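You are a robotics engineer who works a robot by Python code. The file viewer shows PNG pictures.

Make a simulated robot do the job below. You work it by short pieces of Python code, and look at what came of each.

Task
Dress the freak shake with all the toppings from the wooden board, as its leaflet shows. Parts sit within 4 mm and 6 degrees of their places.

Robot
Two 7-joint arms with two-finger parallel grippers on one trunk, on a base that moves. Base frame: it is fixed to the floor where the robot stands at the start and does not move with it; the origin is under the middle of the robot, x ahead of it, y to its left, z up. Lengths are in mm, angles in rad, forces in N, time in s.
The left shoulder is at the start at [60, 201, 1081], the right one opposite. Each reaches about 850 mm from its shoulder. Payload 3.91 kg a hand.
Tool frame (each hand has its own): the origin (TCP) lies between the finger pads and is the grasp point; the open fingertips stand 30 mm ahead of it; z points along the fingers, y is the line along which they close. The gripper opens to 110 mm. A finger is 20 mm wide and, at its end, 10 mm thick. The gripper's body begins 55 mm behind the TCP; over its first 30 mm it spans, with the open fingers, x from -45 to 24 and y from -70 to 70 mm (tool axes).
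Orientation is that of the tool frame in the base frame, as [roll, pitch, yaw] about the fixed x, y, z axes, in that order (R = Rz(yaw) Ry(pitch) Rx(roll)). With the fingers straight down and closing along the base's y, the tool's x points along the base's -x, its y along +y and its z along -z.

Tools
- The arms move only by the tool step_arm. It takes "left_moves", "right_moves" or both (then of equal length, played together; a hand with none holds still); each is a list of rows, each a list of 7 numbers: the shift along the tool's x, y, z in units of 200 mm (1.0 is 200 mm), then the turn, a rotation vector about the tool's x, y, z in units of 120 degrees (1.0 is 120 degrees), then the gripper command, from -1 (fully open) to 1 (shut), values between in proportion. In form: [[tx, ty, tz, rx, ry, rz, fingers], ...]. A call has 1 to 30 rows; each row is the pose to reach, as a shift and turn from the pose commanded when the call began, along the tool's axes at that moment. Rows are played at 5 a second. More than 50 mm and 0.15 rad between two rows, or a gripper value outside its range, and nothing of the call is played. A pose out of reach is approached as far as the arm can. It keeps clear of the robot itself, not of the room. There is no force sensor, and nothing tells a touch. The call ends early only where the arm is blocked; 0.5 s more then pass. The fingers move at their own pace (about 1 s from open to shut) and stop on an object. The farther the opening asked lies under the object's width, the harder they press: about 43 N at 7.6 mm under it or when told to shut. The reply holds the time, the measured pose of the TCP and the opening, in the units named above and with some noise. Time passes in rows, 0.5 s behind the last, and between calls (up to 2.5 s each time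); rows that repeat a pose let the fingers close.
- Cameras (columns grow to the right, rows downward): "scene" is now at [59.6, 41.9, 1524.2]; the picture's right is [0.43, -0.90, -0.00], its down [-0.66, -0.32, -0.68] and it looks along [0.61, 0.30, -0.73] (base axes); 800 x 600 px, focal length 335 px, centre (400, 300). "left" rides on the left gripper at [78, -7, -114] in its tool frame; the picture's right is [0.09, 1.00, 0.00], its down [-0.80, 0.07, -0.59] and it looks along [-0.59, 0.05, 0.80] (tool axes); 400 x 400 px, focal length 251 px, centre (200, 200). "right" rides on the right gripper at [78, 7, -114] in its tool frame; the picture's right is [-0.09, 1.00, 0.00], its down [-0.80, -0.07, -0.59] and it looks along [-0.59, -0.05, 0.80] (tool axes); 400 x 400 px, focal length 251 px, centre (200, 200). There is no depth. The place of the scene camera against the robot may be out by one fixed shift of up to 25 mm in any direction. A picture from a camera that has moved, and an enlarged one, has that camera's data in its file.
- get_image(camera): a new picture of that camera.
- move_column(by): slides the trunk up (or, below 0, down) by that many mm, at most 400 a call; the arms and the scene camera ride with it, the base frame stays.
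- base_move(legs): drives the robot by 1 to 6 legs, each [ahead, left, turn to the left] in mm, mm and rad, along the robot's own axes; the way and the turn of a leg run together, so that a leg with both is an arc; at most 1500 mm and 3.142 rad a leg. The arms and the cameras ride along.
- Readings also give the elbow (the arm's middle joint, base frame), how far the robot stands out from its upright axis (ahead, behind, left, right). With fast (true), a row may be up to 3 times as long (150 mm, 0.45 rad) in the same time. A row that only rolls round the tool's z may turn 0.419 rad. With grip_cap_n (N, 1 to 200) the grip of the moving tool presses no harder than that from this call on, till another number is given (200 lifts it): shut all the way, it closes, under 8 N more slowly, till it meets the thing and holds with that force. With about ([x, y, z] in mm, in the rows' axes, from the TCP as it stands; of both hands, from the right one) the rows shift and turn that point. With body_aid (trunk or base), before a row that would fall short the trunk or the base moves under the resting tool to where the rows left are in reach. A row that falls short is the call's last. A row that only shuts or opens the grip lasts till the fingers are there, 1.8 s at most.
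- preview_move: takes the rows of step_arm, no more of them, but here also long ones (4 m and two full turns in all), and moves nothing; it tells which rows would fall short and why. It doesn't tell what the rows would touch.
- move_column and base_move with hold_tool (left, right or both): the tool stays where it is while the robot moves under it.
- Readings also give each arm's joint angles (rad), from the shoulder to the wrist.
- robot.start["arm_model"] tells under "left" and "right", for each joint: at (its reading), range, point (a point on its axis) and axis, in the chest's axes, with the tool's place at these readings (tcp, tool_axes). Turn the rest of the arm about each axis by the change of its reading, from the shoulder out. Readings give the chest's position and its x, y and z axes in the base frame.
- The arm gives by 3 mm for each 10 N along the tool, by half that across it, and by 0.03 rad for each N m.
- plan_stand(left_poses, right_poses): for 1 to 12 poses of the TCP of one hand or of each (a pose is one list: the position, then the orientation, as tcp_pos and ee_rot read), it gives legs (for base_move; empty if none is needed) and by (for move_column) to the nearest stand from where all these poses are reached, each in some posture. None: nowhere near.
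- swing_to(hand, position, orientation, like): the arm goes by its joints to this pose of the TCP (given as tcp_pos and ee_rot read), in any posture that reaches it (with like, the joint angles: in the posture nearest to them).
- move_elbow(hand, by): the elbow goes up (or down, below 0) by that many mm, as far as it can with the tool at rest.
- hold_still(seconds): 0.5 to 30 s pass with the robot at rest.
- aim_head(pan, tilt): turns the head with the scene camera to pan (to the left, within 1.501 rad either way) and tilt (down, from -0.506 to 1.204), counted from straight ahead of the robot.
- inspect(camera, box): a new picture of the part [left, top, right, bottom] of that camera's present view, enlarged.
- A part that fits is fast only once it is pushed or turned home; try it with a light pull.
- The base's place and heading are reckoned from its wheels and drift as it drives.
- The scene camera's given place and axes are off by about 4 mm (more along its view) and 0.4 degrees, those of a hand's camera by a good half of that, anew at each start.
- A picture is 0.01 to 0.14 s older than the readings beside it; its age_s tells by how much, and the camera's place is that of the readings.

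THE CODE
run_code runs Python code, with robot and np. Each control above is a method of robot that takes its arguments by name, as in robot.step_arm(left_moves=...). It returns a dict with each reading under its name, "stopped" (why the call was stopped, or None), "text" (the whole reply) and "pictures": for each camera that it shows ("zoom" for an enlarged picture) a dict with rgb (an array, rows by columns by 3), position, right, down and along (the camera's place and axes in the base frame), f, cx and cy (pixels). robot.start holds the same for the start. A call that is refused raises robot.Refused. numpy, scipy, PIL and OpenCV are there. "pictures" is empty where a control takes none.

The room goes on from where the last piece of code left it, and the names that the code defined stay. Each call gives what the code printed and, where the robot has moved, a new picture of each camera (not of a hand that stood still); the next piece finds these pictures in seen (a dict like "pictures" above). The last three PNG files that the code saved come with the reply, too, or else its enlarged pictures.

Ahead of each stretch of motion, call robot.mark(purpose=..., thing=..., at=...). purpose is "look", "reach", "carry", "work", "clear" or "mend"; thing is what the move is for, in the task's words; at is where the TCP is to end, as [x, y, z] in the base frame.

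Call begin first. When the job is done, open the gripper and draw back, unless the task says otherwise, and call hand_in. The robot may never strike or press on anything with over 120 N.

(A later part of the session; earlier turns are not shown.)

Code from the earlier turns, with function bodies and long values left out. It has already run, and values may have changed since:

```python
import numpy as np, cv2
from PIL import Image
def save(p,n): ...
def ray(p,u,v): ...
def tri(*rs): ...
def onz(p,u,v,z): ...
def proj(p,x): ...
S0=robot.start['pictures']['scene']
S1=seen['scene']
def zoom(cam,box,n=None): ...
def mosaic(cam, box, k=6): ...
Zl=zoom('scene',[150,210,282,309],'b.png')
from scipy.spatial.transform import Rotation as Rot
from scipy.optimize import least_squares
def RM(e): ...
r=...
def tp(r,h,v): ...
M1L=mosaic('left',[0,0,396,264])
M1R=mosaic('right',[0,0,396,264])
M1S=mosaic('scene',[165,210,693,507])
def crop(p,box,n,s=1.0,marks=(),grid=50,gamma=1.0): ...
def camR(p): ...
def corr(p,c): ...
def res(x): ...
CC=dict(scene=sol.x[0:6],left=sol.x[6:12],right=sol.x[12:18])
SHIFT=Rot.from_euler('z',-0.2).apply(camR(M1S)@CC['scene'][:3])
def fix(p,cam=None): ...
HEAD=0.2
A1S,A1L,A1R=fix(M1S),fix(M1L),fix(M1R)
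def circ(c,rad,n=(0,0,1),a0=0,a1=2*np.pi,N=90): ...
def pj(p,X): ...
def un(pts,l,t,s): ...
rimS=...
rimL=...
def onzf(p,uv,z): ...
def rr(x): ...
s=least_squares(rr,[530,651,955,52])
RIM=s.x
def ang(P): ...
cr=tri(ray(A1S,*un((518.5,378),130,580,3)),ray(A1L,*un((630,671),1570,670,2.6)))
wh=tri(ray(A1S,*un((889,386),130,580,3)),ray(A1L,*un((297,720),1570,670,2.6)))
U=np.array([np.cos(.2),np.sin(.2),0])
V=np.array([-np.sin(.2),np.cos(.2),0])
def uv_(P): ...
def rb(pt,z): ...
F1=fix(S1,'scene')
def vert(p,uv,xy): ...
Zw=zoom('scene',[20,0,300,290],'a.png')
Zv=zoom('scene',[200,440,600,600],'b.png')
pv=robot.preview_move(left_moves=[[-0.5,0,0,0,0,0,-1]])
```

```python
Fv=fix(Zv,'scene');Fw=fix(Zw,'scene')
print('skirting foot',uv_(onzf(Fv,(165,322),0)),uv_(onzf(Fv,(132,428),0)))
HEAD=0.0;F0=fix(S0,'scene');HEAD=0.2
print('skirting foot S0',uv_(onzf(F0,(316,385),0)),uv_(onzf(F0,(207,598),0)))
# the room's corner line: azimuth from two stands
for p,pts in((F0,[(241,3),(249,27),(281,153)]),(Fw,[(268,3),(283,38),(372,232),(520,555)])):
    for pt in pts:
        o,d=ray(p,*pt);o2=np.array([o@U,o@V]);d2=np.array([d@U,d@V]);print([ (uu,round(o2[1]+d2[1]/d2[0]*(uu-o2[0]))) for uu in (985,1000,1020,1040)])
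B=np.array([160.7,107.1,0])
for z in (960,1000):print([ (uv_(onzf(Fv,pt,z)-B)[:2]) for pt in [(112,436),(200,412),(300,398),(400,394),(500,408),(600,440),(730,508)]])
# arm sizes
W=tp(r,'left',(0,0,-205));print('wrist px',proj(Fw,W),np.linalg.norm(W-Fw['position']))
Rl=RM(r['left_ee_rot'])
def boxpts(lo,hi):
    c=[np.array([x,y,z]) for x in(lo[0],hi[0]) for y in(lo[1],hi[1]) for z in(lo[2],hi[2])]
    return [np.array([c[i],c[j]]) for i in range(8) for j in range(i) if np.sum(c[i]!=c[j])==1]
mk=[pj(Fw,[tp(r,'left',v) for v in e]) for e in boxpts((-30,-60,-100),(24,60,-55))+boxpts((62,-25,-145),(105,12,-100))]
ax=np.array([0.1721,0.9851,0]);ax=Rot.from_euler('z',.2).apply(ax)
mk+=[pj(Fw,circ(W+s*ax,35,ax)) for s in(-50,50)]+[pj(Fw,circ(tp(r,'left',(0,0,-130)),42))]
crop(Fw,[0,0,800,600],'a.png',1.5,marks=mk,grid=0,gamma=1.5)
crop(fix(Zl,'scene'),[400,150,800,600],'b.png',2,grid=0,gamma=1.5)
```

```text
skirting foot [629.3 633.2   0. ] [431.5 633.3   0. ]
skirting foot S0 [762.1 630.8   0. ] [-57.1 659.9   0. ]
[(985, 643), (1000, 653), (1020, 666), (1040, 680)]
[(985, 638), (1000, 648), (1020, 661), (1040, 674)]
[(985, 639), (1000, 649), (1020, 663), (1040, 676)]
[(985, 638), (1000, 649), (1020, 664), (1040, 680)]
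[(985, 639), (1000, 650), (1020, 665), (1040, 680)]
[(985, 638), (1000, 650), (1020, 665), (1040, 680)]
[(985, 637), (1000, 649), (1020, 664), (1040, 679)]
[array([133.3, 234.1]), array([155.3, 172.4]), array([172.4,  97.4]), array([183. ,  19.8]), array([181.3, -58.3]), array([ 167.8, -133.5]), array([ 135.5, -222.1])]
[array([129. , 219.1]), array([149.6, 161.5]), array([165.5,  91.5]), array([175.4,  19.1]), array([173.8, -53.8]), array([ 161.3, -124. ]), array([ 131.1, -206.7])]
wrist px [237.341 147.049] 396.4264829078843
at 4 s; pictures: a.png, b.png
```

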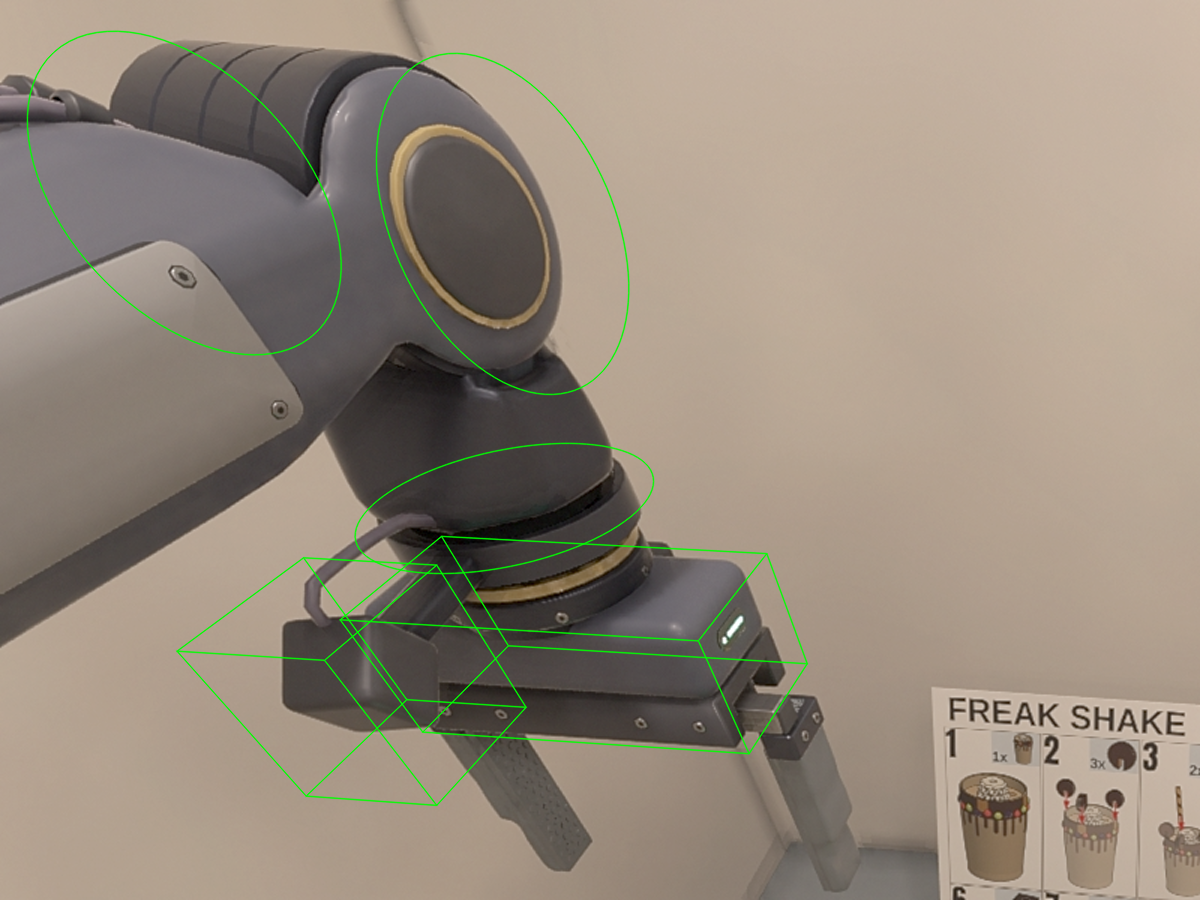

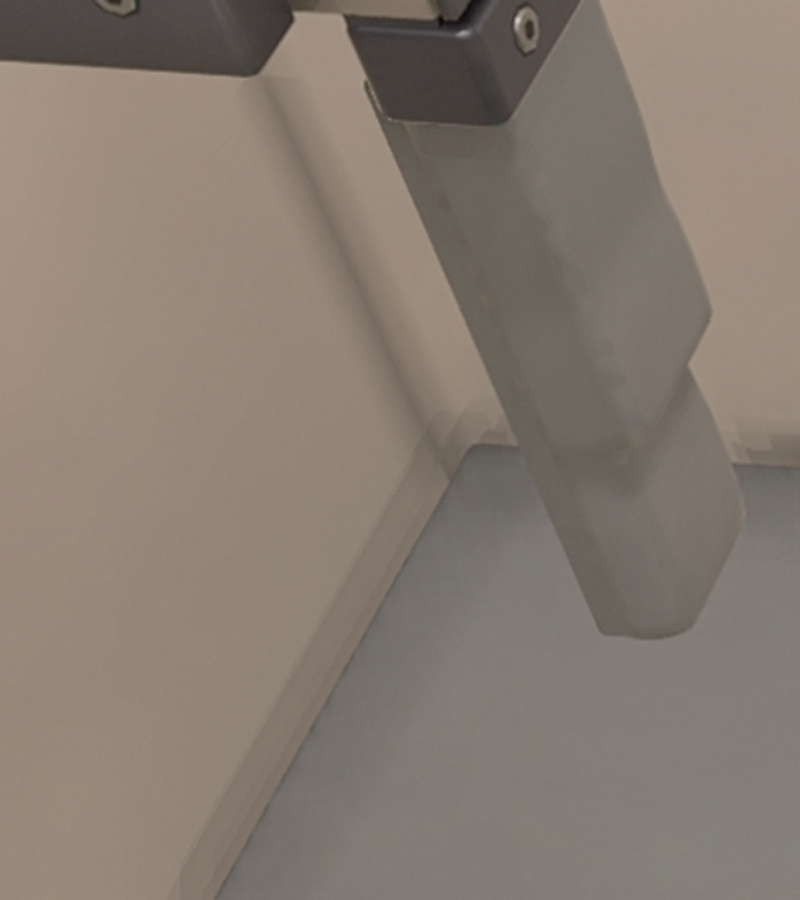

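```python
def W3(u,v,z): return u*U+v*V+np.array([0,0,z])
th=-0.35;d=np.array([228-179.0,-128-73.0])
Vm=np.array([[np.sin(th)/th,-(1-np.cos(th))/th],[(1-np.cos(th))/th,np.sin(th)/th]]);a=np.linalg.solve(Vm,d);print(a)
robot.mark(purpose='reach',thing='the toppings on the wooden board',at=list(W3(655,-2,1273).round(0)))
r=robot.base_move(legs=[[float(a[0]),float(a[1]),th]]);print(r['text'])
r2=robot.aim_head(pan=0.89,tilt=0.85);print(r2['text']); print(r2['pictures'].keys())
```

```text
[  83.674 -190.369]
time: 6.5
left_tcp_pos: [644.7, 124.0, 1274.2]
left_ee_rot: [-3.141, -0.003, 2.98]
left_finger_gap: 109.9
left_joint angles: [-0.157, -0.028, 0.024, 1.606, -0.344, 1.628, 0.173]
left_elbow: [346.2, 228.2, 1465.0]
right_tcp_pos: [571.4, -537.4, 1214.3]
right_ee_rot: [3.139, -0.006, 2.979]
right_finger_gap: 109.9
right_joint angles: [-0.021, 0.096, -0.323, 1.504, -0.305, 1.447, -0.276]
right_elbow: [288.4, -408.2, 1461.3]
trunk travel left (down, up): [-589.0, 1.0]
robot x, y, heading: [248.6, -80.6, -0.158]
stands out: [438.0, 287.0, 385.0, 471.0]
chest position: [249.9, -79.9, 1145.3]
chest axes: [[0.9872, -0.1597, -0.0014], [0.1597, 0.9872, 0.0005], [0.0013, -0.0007, 1.0]]
head pan, tilt: [0.099, 0.85]
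time: 8.1
left_tcp_pos: [644.0, 125.5, 1274.3]
left_ee_rot: [-3.139, -0.002, 2.98]
left_finger_gap: 109.9
left_joint angles: [-0.157, -0.028, 0.024, 1.606, -0.344, 1.627, 0.171]
left_elbow: [347.8, 224.8, 1460.9]
right_tcp_pos: [569.0, -536.5, 1216.4]
right_ee_rot: [3.14, -0.005, 2.979]
right_finger_gap: 109.9
right_joint angles: [-0.021, 0.096, -0.323, 1.504, -0.305, 1.447, -0.276]
right_elbow: [288.4, -408.2, 1461.3]
trunk travel left (down, up): [-589.0, 1.0]
robot x, y, heading: [248.5, -80.4, -0.158]
stands out: [438.0, 287.0, 385.0, 470.0]
chest position: [249.6, -79.2, 1144.7]
chest axes: [[0.9872, -0.1594, -0.0011], [0.1594, 0.9872, 0.0002], [0.0011, -0.0004, 1.0]]
head pan, tilt: [0.888, 0.85]
dict_keys([])
at 8 s; pictures: scene, right, left
```

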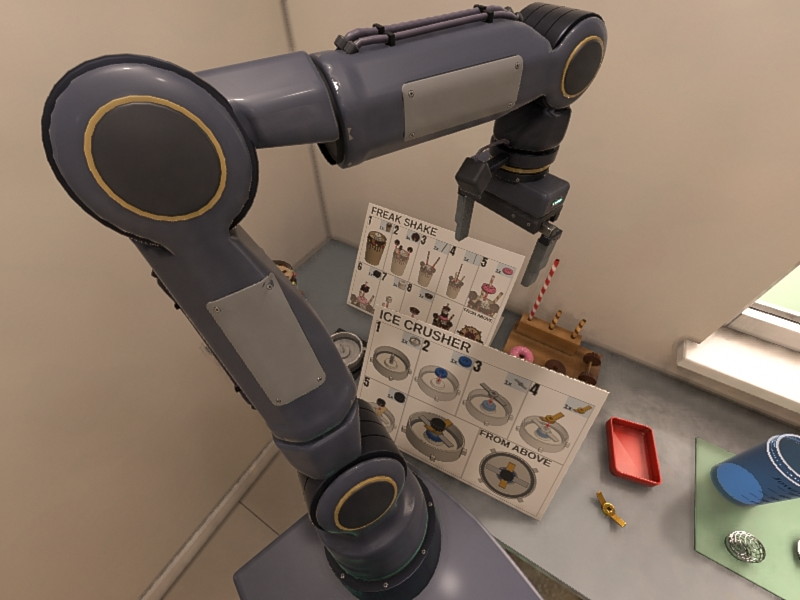

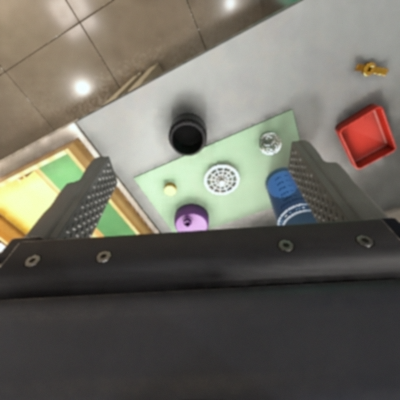

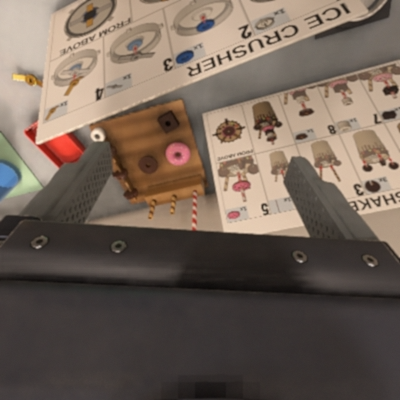

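```python
HEAD=-0.158
LOG=[r,r2]
M2L=mosaic('left',[80,70,344,268]);M2S=mosaic('scene',[440,160,650,450])
A2L,A2S=fix(M2L),fix(M2S)
print(A2L['position'],A2S['position'],M2S['rgb'].shape)
crop(A2L,[0,120,820,1000],'a.png',1.4,gamma=1.3);crop(A2S,[350,550,1100,1450],'b.png',1.3,gamma=1.3);crop(A2L,[770,240,1060,480],'c.png',3.6,gamma=1.8,grid=0)
```

```text
[ 569.938  130.25  1386.97 ] [ 293.058  -12.826 1559.178] (1800, 1600, 3)
at 8 s; pictures: a.png, b.png, c.png
```

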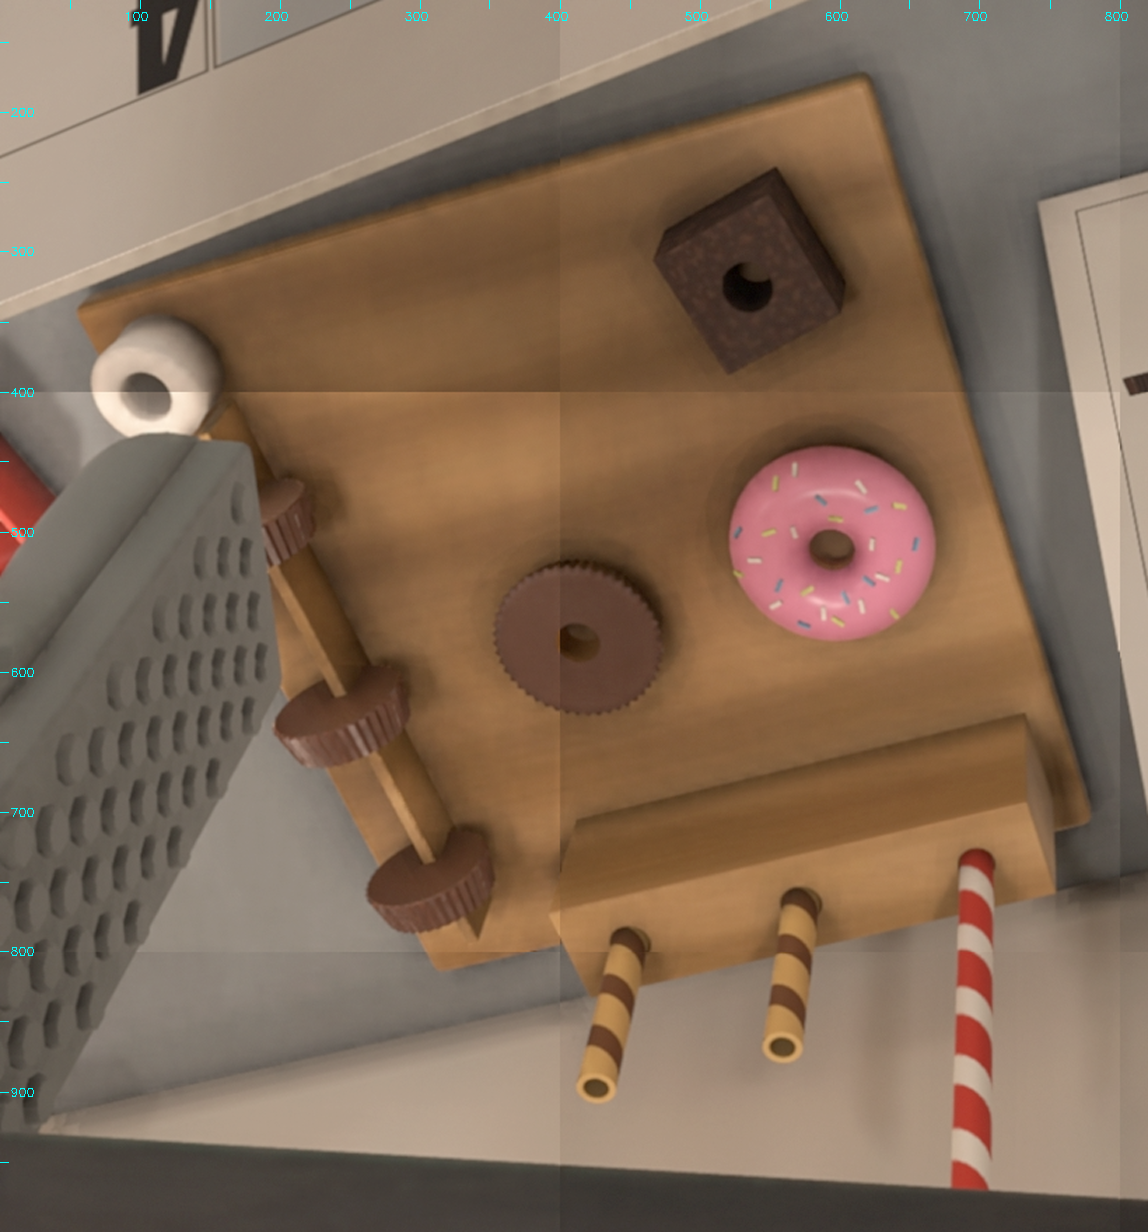

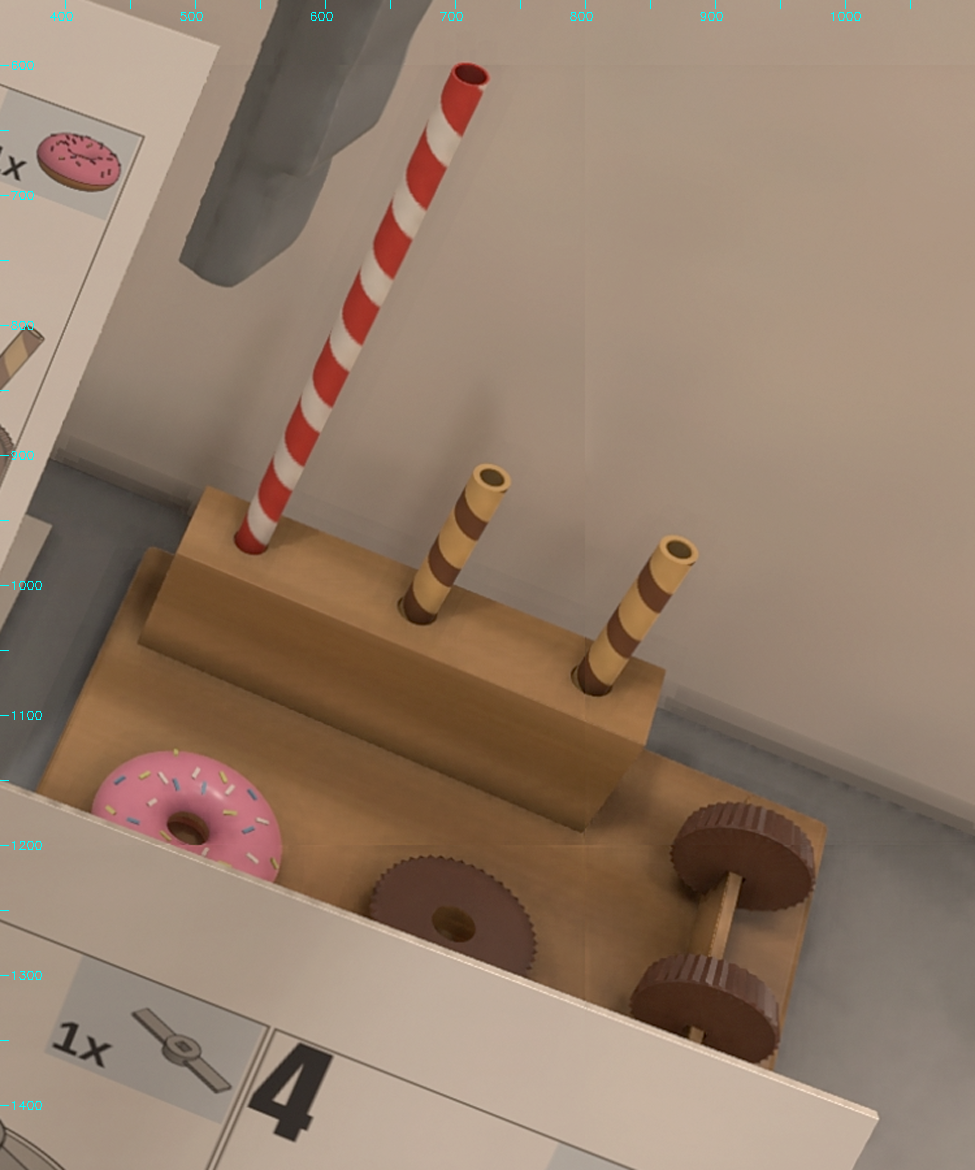

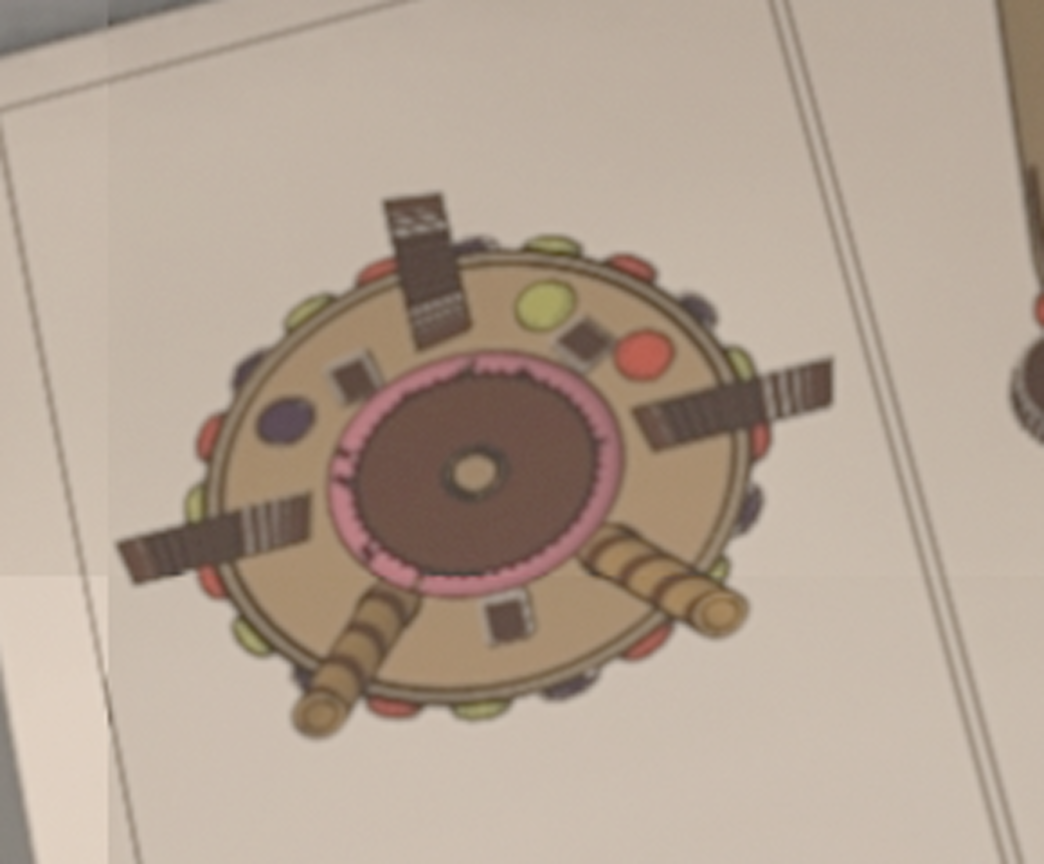

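```python
l2=lambda pt: un(pt,0,120,1.4); s2=lambda pt: un(pt,350,550,1.3); r1=lambda pt: un(pt,1340,800,1.8)
for n,a,b in [('w1 top',(782,1046),(491,477)),('w2 top',(596,1087),(678,550)),('blk top FL',(1026,801),(176,553)),('blk bot FL',(1024,714),(139,642)),('blk bot FR',(577,821),(582,832)),('blk top FR',(551,913),(646,747)),('blk top BL',(1055,893),(207,486)),('cup hole',(578,642),(453,924)),('far rail',(430,864),(735,875)),('mid rail',(338,696),(697,1028)),('donut hole',(832,548),(187,829))]:
    x=tri(ray(A2L,*l2(a)),ray(A2S,*s2(b)));print(n,x,uv_(x[0]))
print('old right view', [uv_(onzf(A1R,r1(pt),837.5)) for pt in [(191,379),(189,630),(187,852)]],uv_(onzf(A1R,r1((344,816)),814.5)),uv_(onzf(A1R,r1((140,216)),837)),uv_(onzf(A1R,r1((500,605)),828)))
print('marsh',[uv_(onzf(A2L,l2((146,396)),z)) for z in (834,838)])
print('brownie',[uv_(onzf(A2L,l2(pt),836)) for pt in [(654,257),(768,196),(841,312),(729,374),(747,286)]],[uv_(onzf(A2L,l2(pt),814.5)) for pt in [(777,167),(846,284)]])
# rectify the leaflet from the first head view
P0=np.array([665.4,538.4,808.4]);TL=onzf(F1,(300.6,221.5),1064);TR=onzf(A1S,un((142,79),1700,50,.9),1064)
ex=(TR-TL)/np.linalg.norm(TR-TL);ey=P0-TL;ey-=ex*(ey@ex);print(np.linalg.norm(TR-TL),np.linalg.norm(ey));ey/=np.linalg.norm(ey)
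def rect(p,o,ex,ey,x0,y0,w,h,k):
    xs,ys=np.meshgrid(x0+(np.arange(w*k)+.5)/k,y0+(np.arange(h*k)+.5)/k)
    X=o+xs[...,None]*ex+ys[...,None]*ey-p['position'];z=X@p['along']
    return cv2.remap(p['rgb'],(p['cx']+p['f']*(X@p['right'])/z-.5).astype(np.float32),(p['cy']+p['f']*(X@p['down'])/z-.5).astype(np.float32),cv2.INTER_CUBIC)
def sv(im,n,g=1.5): Image.fromarray((255*(im/255.)**(1/g)).astype(np.uint8)).save(n)
sv(rect(A1S,TL,ex,ey,165,35,255,130,6),'a.png');sv(rect(A2L,TL,ex,ey,245,160,175,135,8),'b.png');sv(rect(A2L,TL,ex,ey,330,35,90,130,8),'c.png')
```

```text
w1 top (array([934.4,  39.9, 933.9]), [0.6, 0.6]) [ 923.7 -146.5  933.9]
w2 top (array([945.9, -14.1, 932.9]), [0.7, 0.7]) [ 924.2 -201.7  932.9]
blk top FL (array([904. , 109.6, 864.9]), [0.7, 0.7]) [907.8 -72.2 864.9]
blk bot FL (array([904.5, 109.1, 814.3]), [0.6, 0.6]) [908.1 -72.8 814.3]
blk bot FR (array([934.1, -37.1, 813. ]), [0.8, 0.8]) [ 908.1 -221.9  813. ]
blk top FR (array([936.2, -37.7, 861. ]), [0.5, 0.5]) [ 910.  -222.9  861. ]
blk top BL (array([937.9, 116. , 863.9]), [0.7, 0.7]) [942.3 -72.6 863.9]
cup hole (array([862.7, -20.4, 826.8]), [0.8, 0.8]) [ 841.5 -191.4  826.8]
far rail (array([931. , -78.9, 836.7]), [1.2, 1.2]) [ 896.8 -262.3  836.7]
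mid rail (array([867.6, -90.3, 840.7]), [1.1, 1.1]) [ 832.4 -260.9  840.7]
donut hole (array([837.5,  58.6, 827.9]), [0.7, 0.7]) [ 832.4 -109.   827.9]
old right view [array([ 772.1, -256.6,  837.5]), array([ 833.8, -256.7,  837.5]), array([ 895.6, -256.9,  837.5])] [ 906.6 -216.7  814.5] [ 735.2 -266.7  837. ] [ 839.7 -187.6  828. ]
marsh [array([ 737. , -273.3,  834. ]), array([ 735.9, -271.2,  838. ])]
brownie [array([ 738.1, -126. ,  836. ]), array([731.3, -92.1, 836. ]), array([765.1, -83.7, 836. ]), array([ 773.2, -118.1,  836. ]), array([ 751.8, -105.3,  836. ])] [array([730.5, -91.4, 814.5]), array([765.1, -83.8, 814.5])]
419.58866066423076 298.3301062607863
at 8 s; pictures: a.png, b.png, c.png
```

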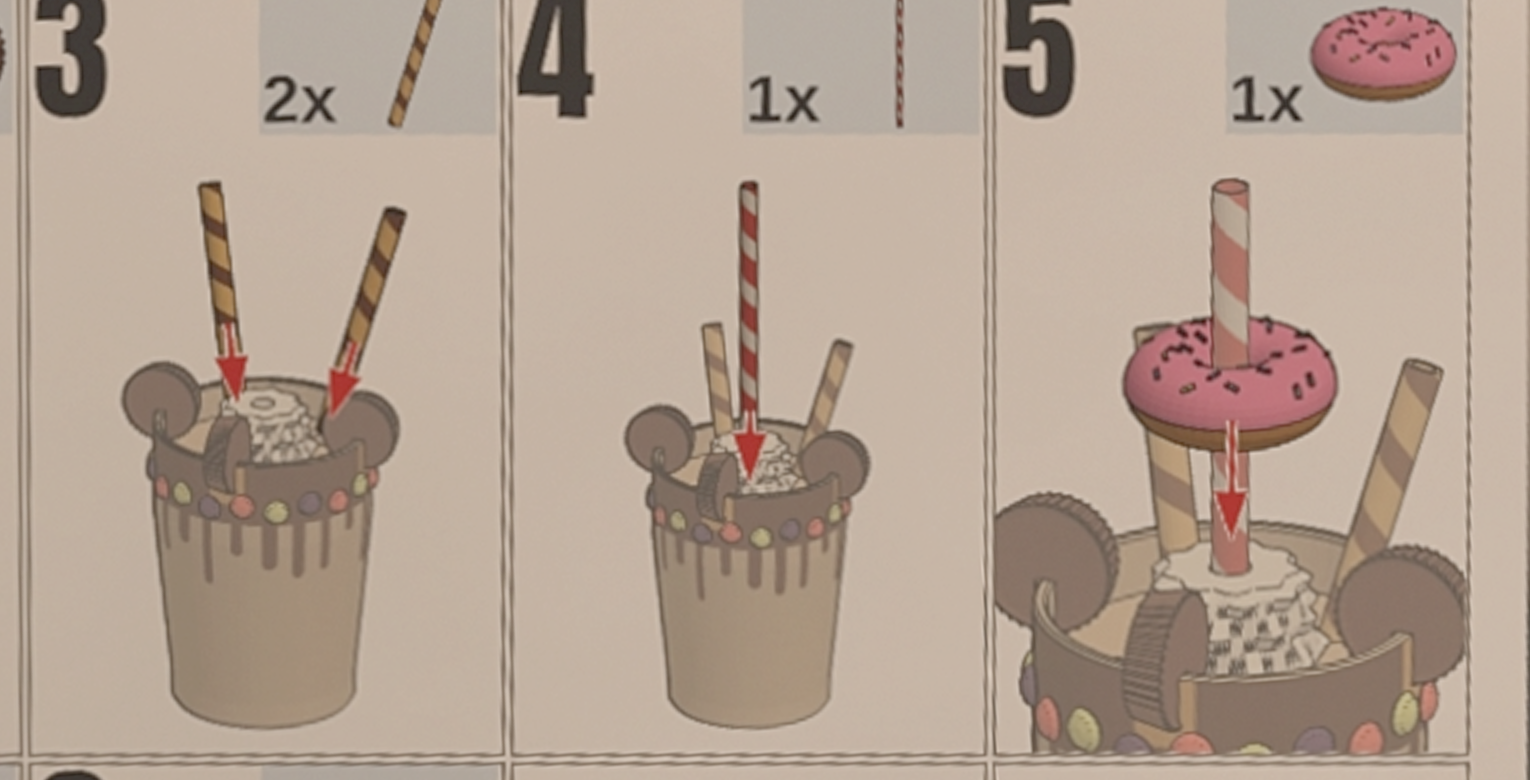

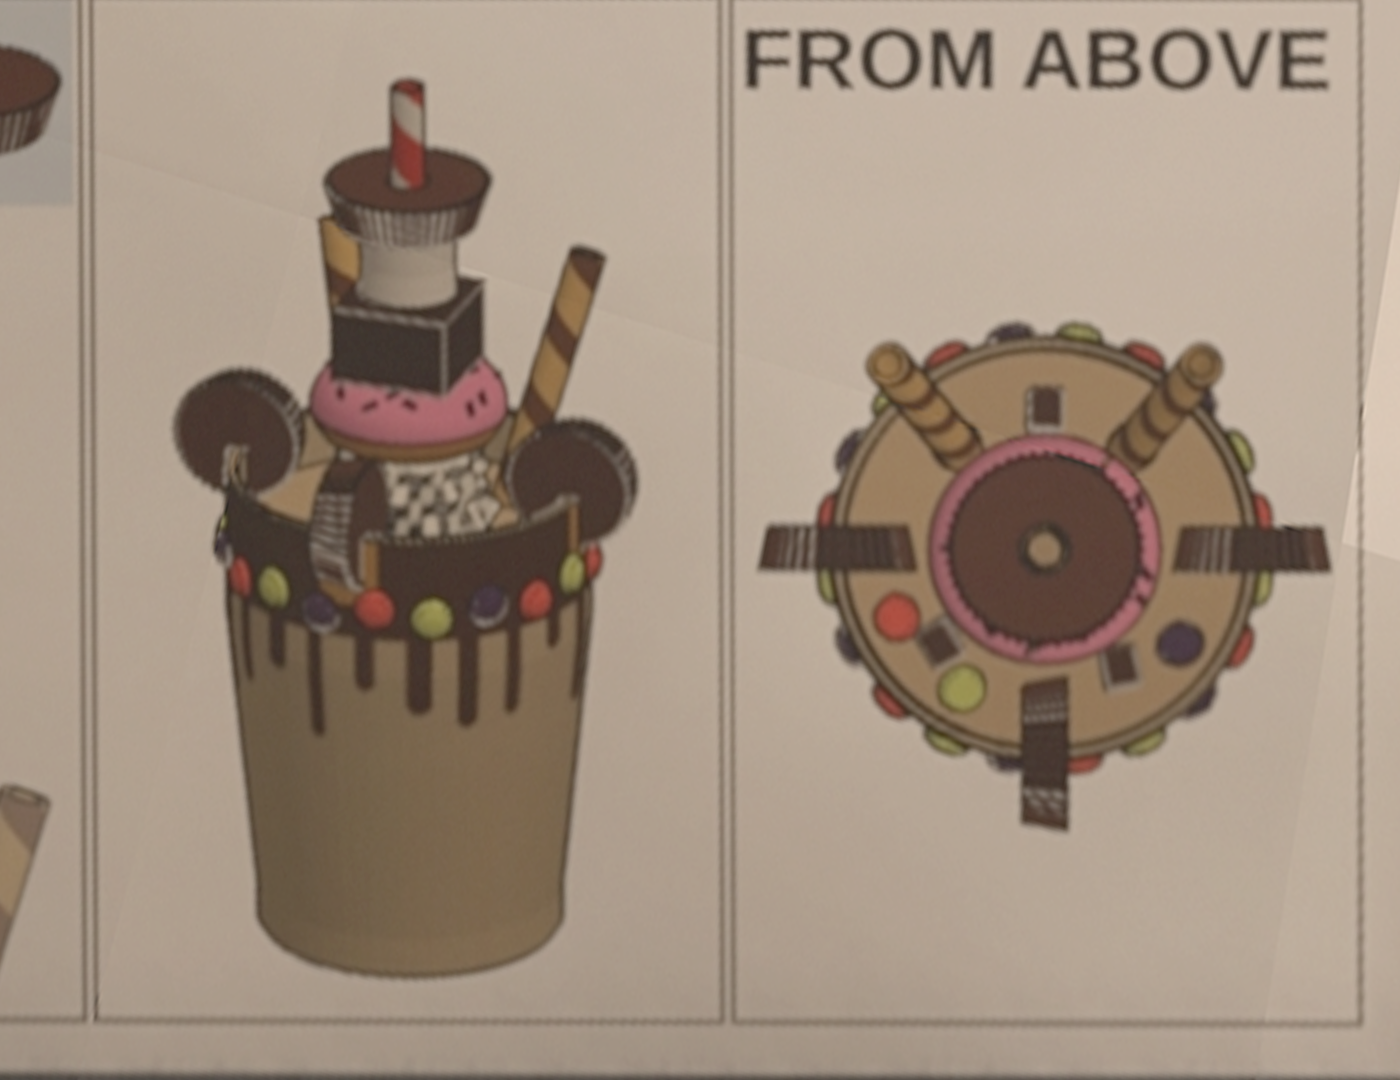

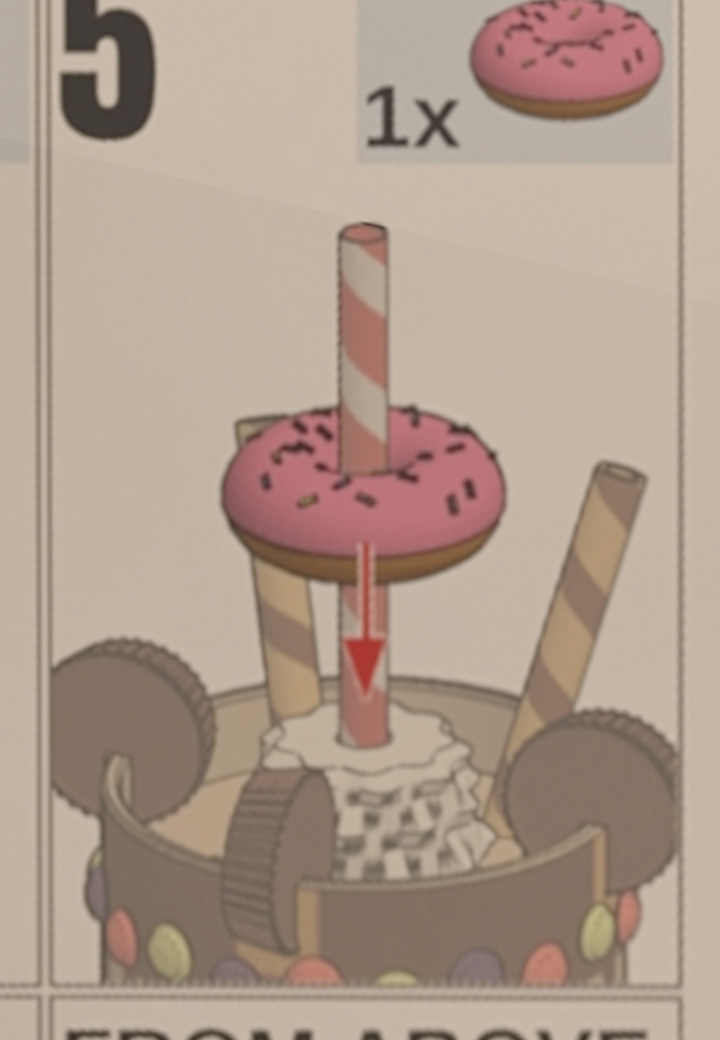

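```python
def lcam(c,X):
    az,el,D,s,cx,cy,zt=c
    al=-np.array([np.sin(az)*np.cos(el),-np.cos(az)*np.cos(el),np.sin(el)]);rt=np.array([np.cos(az),np.sin(az),0]);dn=np.cross(al,rt)
    v=np.atleast_2d(X)-(np.array([0,0,zt])-D*al);z=v@al
    return np.c_[cx+s*D*(v@rt)/z,cy+s*D*(v@dn)/z]
pol=lambda a,rad,z: np.array([rad*np.cos(np.radians(a)),rad*np.sin(np.radians(a)),z])
def wtop(a,lean,L): return pol(a,34.4+L*np.sin(lean),935.7+L*np.cos(lean))
def f5(x):
    az,el,k,s5,cy5,s9,cy9,zs,lean,L,rb,ktop=x
    c5=[az,el,k/s5,s5,364,cy5,995];c9=[az,el,k/s9,s9,409,cy9,925];e=[]
    rim=lcam(c5,circ((0,0,953.4),54.8,N=360))
    e+=[rim[:,0].min()-103,rim[:,1].min()-676,rim[:,1].max()-892]
    for X,uv in[(pol(-80,54.8,953.4),(318,891)),(pol(-10,54.8,953.4),(596,838)),((0,0,964),(364,737)),((0,0,zs),(363,233)),(wtop(50,lean,L),(621,472)),(wtop(130,lean,L),(260,422))]: e+=list(lcam(c5,X)[0]-uv)
    b=lcam(c9,circ((0,0,802),rb,N=360));e+=[b[:,0].min()-258,b[:,0].max()-564,b[:,1].max()-978]
    for X,uv in[(pol(-80,54.8,953.4),(379,543)),(pol(-10,54.8,953.4),(571,506)),((0,0,zs),(408,86)),(wtop(50,lean,L),(588,253))]: e+=list(lcam(c9,X)[0]-uv)
    # direction of the right wafer in panel 5
    q=lcam(c5,np.array([wtop(50,lean,L),wtop(50,lean,L*.4)]));d=q[0]-q[1];e+=[(d[0]/d[1]*(472-700)+546-621)*-1]
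    return np.array(e)
s=least_squares(f5,[.4,.4,3000,4.8,600,3.3,530,1075,.28,90,47,1]);print(np.degrees(s.x[[0,1,8]]),s.x,s.fun.round(1))
az,el,k,s5,cy5,s9,cy9=s.x[:7];c9=[az,el,k/s9,s9,409,cy9,925]
for z in range(960,1080,10): print(z,lcam(c9,(0,0,z)).round(0),lcam(c9,(17.5,-17.5,z)).round(0))
print('wafer top',wtop(0,s.x[8],s.x[9]))
print('straw top on board',vert(A2S,s2((470,75)),onzf(A2S,s2((252,541)),864.5)[:2]))
def dia(p,a,b,z): return np.linalg.norm(onzf(p,a,z)-onzf(p,b,z))
print('donut',dia(A2L,l2((729,540)),l2((936,545)),824),'hole',dia(A2L,l2((809,547)),l2((855,548)),824))
print('cup',dia(A2L,l2((495,635)),l2((663,645)),827),'hole',dia(A2L,l2((556,640)),l2((600,644)),827))
print('brownie hole',dia(A2L,l2((722,285)),l2((772,287)),836),'marsh',dia(A2L,l2((91,385)),l2((205,405)),836),dia(A2L,l2((120,391)),l2((171,401)),836))
print('wafer',dia(A2S,s2((473,473)),s2((510,482)),933),'straw',dia(A2S,s2((452,71)),s2((489,79)),1073))
print('rim cup',dia(A1R,r1((95,393)),r1((293,390)),838),'rail',dia(A1R,r1((182,300)),r1((202,300)),837))
```

```text
[19.471 24.097 20.829] [    0.34      0.421 13830.775     4.779   602.229     3.27    552.753  1078.773     0.364    80.329    47.078     1.   ] [ 0.6 -0.9  2.   2.4  1.4 -3.4 -1.1 -0.  -0.1  1.  -0.6  0.2  0.   0.2 -0.7 -1.1 -2.9  4.   0.1 -3.  -4.7 -2.4  1.   0.9 -1.4  0.6 -1.2]
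960 [[409. 448.]] [[444. 477.]]
970 [[409. 418.]] [[444. 447.]]
980 [[409. 388.]] [[444. 417.]]
990 [[409. 358.]] [[444. 387.]]
1000 [[409. 327.]] [[444. 356.]]
1010 [[409. 297.]] [[444. 326.]]
1020 [[409. 267.]] [[444. 295.]]
1030 [[409. 236.]] [[444. 265.]]
1040 [[409. 206.]] [[444. 234.]]
1050 [[409. 175.]] [[444. 204.]]
1060 [[409. 145.]] [[445. 173.]]
1070 [[409. 114.]] [[445. 142.]]
wafer top [  62.964    0.    1010.779]
straw top on board [ 925.    94.2 1071.8]
donut 59.78312364226102 hole 13.306198950778551
cup 49.47055690314617 hole 12.947874761492155
brownie hole 13.092115324027828 marsh 30.00690208332007 13.415041617310834
wafer 10.837963720459392 straw 9.69338253582884
rim cup 40.26811626839625 rail 3.9915991056496654
at 8 s; pictures: none, as the robot has not moved
```

```python
from scipy.interpolate import CubicSpline,PchipInterpolator
from scipy.spatial.transform import RotationSpline,Slerp
Z=np.array([0,0,1.])
def azv(a): a=np.radians(a);return np.cos(a)*U+np.sin(a)*V
def tool(az,lean=0):
    # fingers down, camera side (tool x) at table azimuth az; lean>0: the wrist leans to the camera's side
    x=azv(az);z=-Z;y=np.cross(z,x);R=np.array([x,y,z]).T
    return R@Rot.from_rotvec([0,-np.radians(lean),0]).as_matrix()
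print(tool(270,12)[:,2]@V)
CMD=[np.array([644.3,124.8,1274.2]),RM([-3.140,-0.002,2.981])];GAP=[110.]
def gcmd(g): return float(np.clip(1-2*g/110,-1,1))
def plan(wps,step=42,astep=0.125,nmin=2,ease=True):
    # wps: list of (pos,R,gap); a smooth way from the commanded pose through them
    P=np.array([CMD[0]]+[w[0] for w in wps],float);Rs=Rot.from_matrix([CMD[1]]+[w[1] for w in wps]);G=np.array([GAP[0]]+[w[2] for w in wps],float)
    d=np.maximum(np.linalg.norm(np.diff(P,axis=0),axis=1)/step,(Rs[:-1].inv()*Rs[1:]).magnitude()/astep)+1e-3
    t=np.r_[0,np.cumsum(d)];Q=np.c_[P@U,P@V,P[:,2]];sp=PchipInterpolator(t,Q);sl=Slerp(t,Rs)
    tt=np.linspace(0,t[-1],600);q=sp(tt);rr_=sl(tt)
    ds=np.maximum(np.linalg.norm(np.diff(q,axis=0),axis=1)/step,(rr_[:-1].inv()*rr_[1:]).magnitude()/astep)+1e-9
    S=np.r_[0,np.cumsum(ds)];n=max(nmin,int(np.ceil(S[-1]+(1.6 if ease and S[-1]>1 else 0))))
    w=np.ones(n)
    if ease and n>=4: w[0]=.55;w[-1]=.3;w[-2]=.7
    s=np.cumsum(w)/w.sum()*S[-1];ti=np.clip(np.interp(s,S,tt),0,t[-1]);ti[-1]=t[-1]
    return [(W3(*sp(x)),sl(x).as_matrix(),float(np.interp(x,t,G))) for x in ti]
def rows(path):
    p0,R0=CMD
    return [list(map(float,np.r_[R0.T@(p-p0)/200,Rot.from_matrix(R0.T@R).as_rotvec()/np.radians(120)]))+[gcmd(g)] for p,R,g in path]
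def meas(r): return np.array(r['left_tcp_pos']),RM(r['left_ee_rot'])
HIST=[]
def go(path,**kw):
    r=robot.step_arm(left_moves=rows(path),**kw)
    p,R=meas(r)
    if r['stopped']: print('STOPPED',r['stopped'],r['text'])
    CMD[0],CMD[1]=path[-1][0].copy(),path[-1][1].copy();GAP[0]=path[-1][2]
    HIST.append((CMD[0].copy(),CMD[1].copy(),r));LOG.append(r)
    print('t',r['time'],'at',uv_(p),'off',uv_(p-CMD[0]),'rot',np.degrees(Rot.from_matrix(CMD[1].T@R).as_rotvec()).round(2),'gap',r['left_finger_gap'],'elbow',uv_(np.array(r['left_elbow'])),'swivel',round(swivel(r)),'q',r['left_joint angles'],'chest z',r['chest position'][2])
    return r
SH=np.array([249.7,-79.5,1145.0])+Rot.from_euler('z',-0.160).apply([58.8,201.6,0.3]);print('shoulder',uv_(SH))
def elbow_frame(w):
    d=np.linalg.norm(w-SH);a=(w-SH)/d;k=(338**2-312**2+d*d)/(2*d);h=np.sqrt(max(338**2-k*k,0))
    up=Z-a*(a@Z);up/=np.linalg.norm(up);return SH+k*a,h,up,np.cross(up,a),d
def swivel(r):
    p,R=meas(r);c,h,up,lf,d=elbow_frame(p-205*R[:,2]);e=np.array(r['left_elbow'])-c;return np.degrees(np.arctan2(e@lf,e@up))
print('swivel now',swivel(r2))
def quad(a,b,c,n=8):
    a,b,c=[np.array(x,float) for x in(a,b,c)];i=np.linspace(0,1,int(np.linalg.norm(b-a)/n)+2);j=np.linspace(0,1,int(np.linalg.norm(c-a)/n)+2)
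    q=(a+i[:,None,None]*(b-a)+j[None,:,None]*(c-a)).reshape(-1,3);return q[:,:1]*U+q[:,1:2]*V+q[:,2:]*Z
def cyl(c,rad,z0,z1): return np.vstack([circ(W3(c[0],c[1],z),rad,N=max(8,int(rad*1.5))) for z in np.linspace(z0,z1,int((z1-z0)/4)+2)])
GC=np.array([649.5,528.5])
OB=dict(ice=np.vstack([quad((476,170,802),(510,-251,802),(625,181,1066)),quad((666,183,802),(700,-234,802),(625,181,1066))]),
 leaf=np.vstack([quad((759,391,802),(759,-30,802),(912,391,1066)),quad((759,-30,802),(912,-30,1066),(765,-30,802))]),
 wallL=quad((300,640,800),(1000,640,800),(300,640,1600),12),wallB=quad((995,-500,800),(995,640,800),(995,-500,1500),12),
 block=quad((908,-222,864),(943,-222,864),(908,-72,864),4),straw=cyl((925,-91.5),5,864,1073),w1=cyl((924,-146.5),5.5,864,934),w2=cyl((924,-201.5),5.5,864,934),
 marsh=cyl((736,-271),15,814,840),brownie=cyl((752,-105),24,814,836),donut=cyl((832,-109),30,822,828),cup=cyl((841.5,-191.5),25,826,828),
 glass=np.vstack([cyl(GC,55,940,953.5),cyl(GC,22,950,964)]),board=quad((714,-291,814),(950,-291,814),(714,-62,814),4))
def boxd(X,lo,hi): return np.linalg.norm(np.maximum(np.maximum(np.array(lo)-X,X-np.array(hi)),0),axis=1)
def capd(X,a,b,rad):
    t=np.clip((X-a)@(b-a)/((b-a)@(b-a)),0,1);return np.linalg.norm(X-a-t[:,None]*(b-a),axis=1)-rad
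def clear(path,sw=(-15,15,45),skip=(),show=25):
    out={};far=0
    dense=[];prev=(CMD[0],CMD[1],GAP[0])
    for w in path:
        dense+=[((prev[0]+w[0])/2,Rot.from_matrix([prev[1],w[1]]).mean().as_matrix(),max(prev[2],w[2])),w];prev=w
    for i,(p,R,g) in enumerate(dense):
        w=p-205*R[:,2];c,h,up,lf,d=elbow_frame(w);far=max(far,d);g=max(g,10)/2
        for k,X in OB.items():
            if k in skip: continue
            T=(X-p)@R;A=T*[1,1,1];A[:,1]=abs(A[:,1])
            ds=dict(finger=min(boxd(A,(-10,g,8),(10,g+11,30)).min(),boxd(A,(-12,g,-55),(12,g+18,8)).min()),body=min(boxd(T,(-25,-60,-100),(25,60,-55)).min(),boxd(T,(-45,-30,-110),(0,30,-60)).min()),
              cam=boxd(T,(40,-24,-145),(103,12,-102)).min(),wrist=capd(X,p-125*R[:,2],w,46).min())
            for s_ in sw:
                e=c+h*(up*np.cos(np.radians(s_))+lf*np.sin(np.radians(s_)));ds['arm%d'%s_]=min(capd(X,w+(e-w)*.1,e,50).min(),capd(X,e,SH,62).min())
            for n,v in ds.items():
                if v<out.get((k,n),(1e9,))[0]: out[(k,n)]=(round(float(v),1),i//2)
    print('rows',len(path),'wrist reach',round(far),{k[0]+'/'+k[1]:v for k,v in out.items() if v[0]<show})
def check(path,**kw):
    clear(path,**kw);print(robot.preview_move(left_moves=rows(path))['text'])
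Rc=tool(270,12)
def at(P,R,t): return np.array(P,float)-R@np.array(t,float)   # TCP that puts tool point t on P
cupA=W3(778.5,-261.5,853)
gA=at(cupA,Rc,(0,0,20))
path=plan([(W3(768,-215,1130),tool(250,8),50),(gA+Z*60,Rc,32)])
check(path+[(gA,Rc,32)],show=45)
```

```text
0.20791169081775931
shoulder [ 355.    40.4 1145.3]
swivel now 29.383309269856532
rows 21 wrist reach 553 {'ice/body': (42.1, 20), 'ice/arm-15': (42.5, 20), 'marsh/finger': (1.3, 20), 'board/finger': (27.2, 20)}
every row is in reach
at 8 s; pictures: scene
```

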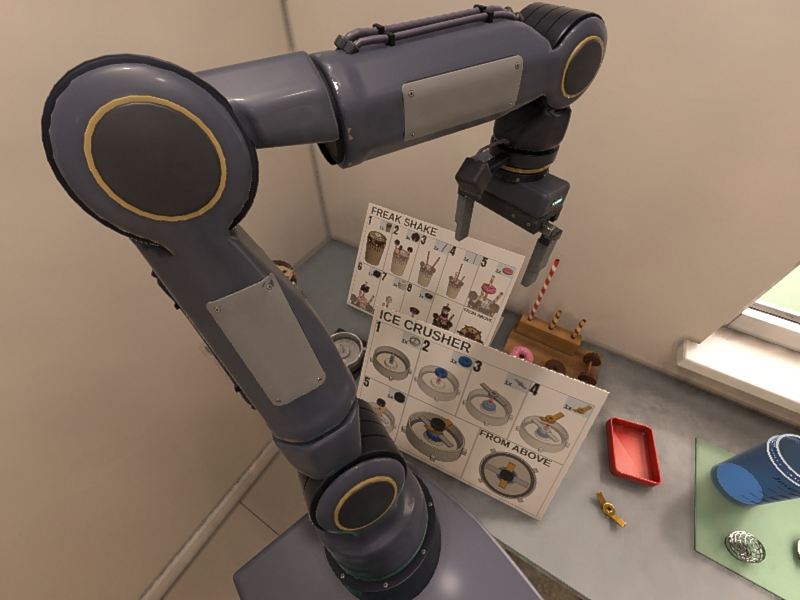

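```python
robot.mark(purpose='reach',thing='first slotted chocolate cup on the board',at=list(gA.round(0)))
path=plan([(W3(768,-215,1130),tool(250,8),50),(gA+Z*50,Rc,26)])
r=go(path)
M3L=mosaic('left',[101,30,299,228]);A3L=fix(M3L)
crop(A3L,[0,0,1200,1200],'a.png',1,gamma=1.3,marks=[proj(A3L,W3(772.5,-261.5,837.5)),proj(A3L,W3(736,-271,838))])
```

```text
t 12.5 at [ 779.2 -265.6  921.1] off [ 0.7  0.1 -1.5] rot [-0.04 -0.03 -0.04] gap 25.6 elbow [ 598. -131. 1306.] swivel 7 q [-0.41, 1.187, -0.22, 1.14, -0.325, 1.094, 2.436] chest z 1143.8
at 12 s; pictures: scene, left, a.png
```

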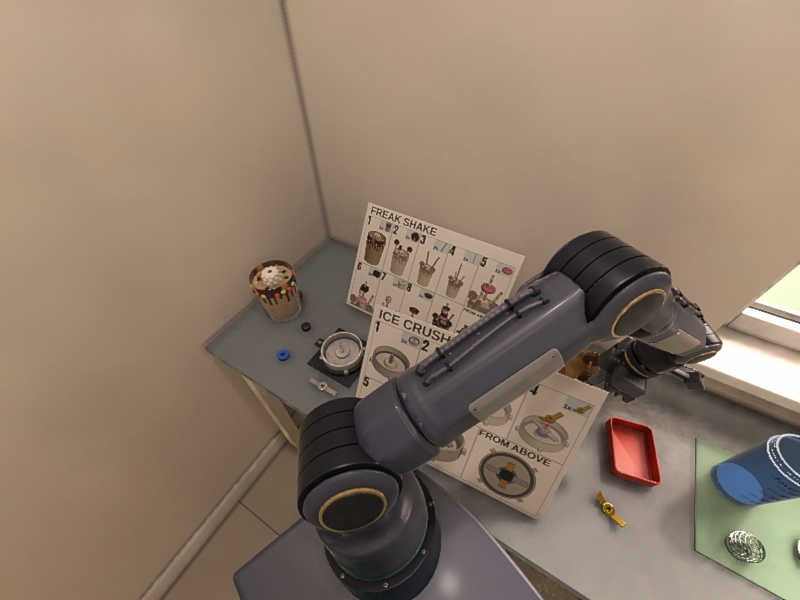

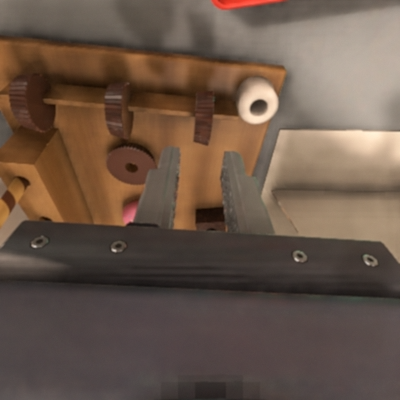

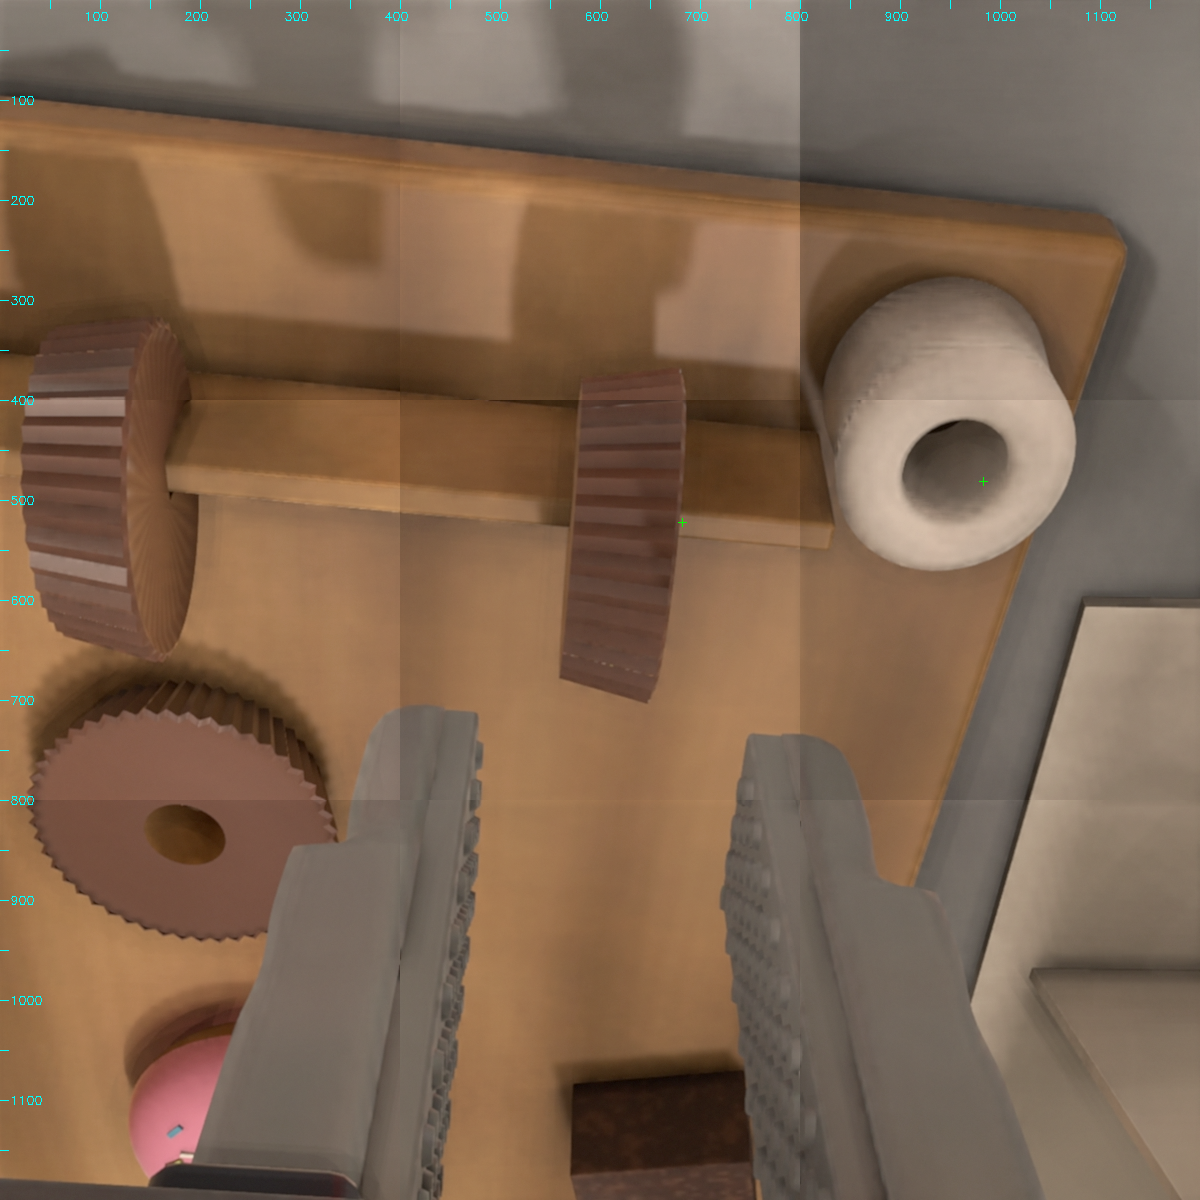

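```python
def cam_in_tool(p,P,R): return R.T@(p['position']-P),np.degrees(Rot.from_matrix(R.T@camR(p)).as_rotvec())
print(cam_in_tool(M3L,*CMD),cam_in_tool(M3L,*meas(r)),cam_in_tool(M2L,*meas(r2)),sep='\n')
for pt in [(167,463),(833,524),(170,492),(828,549)]: print(uv_(onzf(A3L,pt,837.5)))
print('rail foot',[uv_(onzf(A3L,pt,814)) for pt in [(192,372),(815,430)]])
for n,a,b in [('marsh',(955,470),l2((146,396))),('cup',(185,834),l2((578,642))),('mid rail',(168,478),l2((338,696))),('board NR',(1126,243),l2((78,311)))]:
    x=tri(ray(A3L,*a),ray(A2L,*b));print(n,uv_(x[0]),x[1])
print('cup faces',[uv_(onzf(A3L,pt,z)) for pt,z in [((683,515),858),((572,515),856),((683,370),831),((648,702),851)]])
M3S=mosaic('scene',[235,245,367,400]);A3S=fix(M3S)
g=W3(*GC,953.4)
crop(A3S,[60,60,460,500],'a.png',2.5,gamma=1.4,marks=[pj(A3S,circ(g,54.8)),proj(A3S,W3(*GC,964))],grid=25)
```

```text
(array([  76.586,   -9.04 , -111.292]), array([-29.606, -26.848,  81.814]))
(array([  76.292,   -8.229, -112.786]), array([-29.54 , -26.867,  81.85 ]))
(array([  74.965,   -5.486, -113.136]), array([-29.538, -26.847,  81.78 ]))
[ 837.4 -263.5  837.5]
[ 753.3 -263.2  837.5]
[ 837.5 -259.6  837.5]
[ 753.3 -259.6  837.5]
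rail foot [array([ 838.7, -263.9,  814. ]), array([ 753.9, -263.7,  814. ])]
marsh [ 737.9 -271.6  835.7] [1.6, 1.6]
cup [ 844.  -192.4  826.2] [1.5, 1.5]
mid rail [ 835.7 -262.8  838.9] [1.4, 1.4]
board NR [ 717.4 -290.7  810.1] [1.2, 1.2]
cup faces [array([ 774.5, -274.2,  858. ]), array([ 786.9, -271.8,  856. ]), array([ 774.4, -278.1,  831. ]), array([ 775. , -243.3,  851. ])]
at 12 s; pictures: a.png
```

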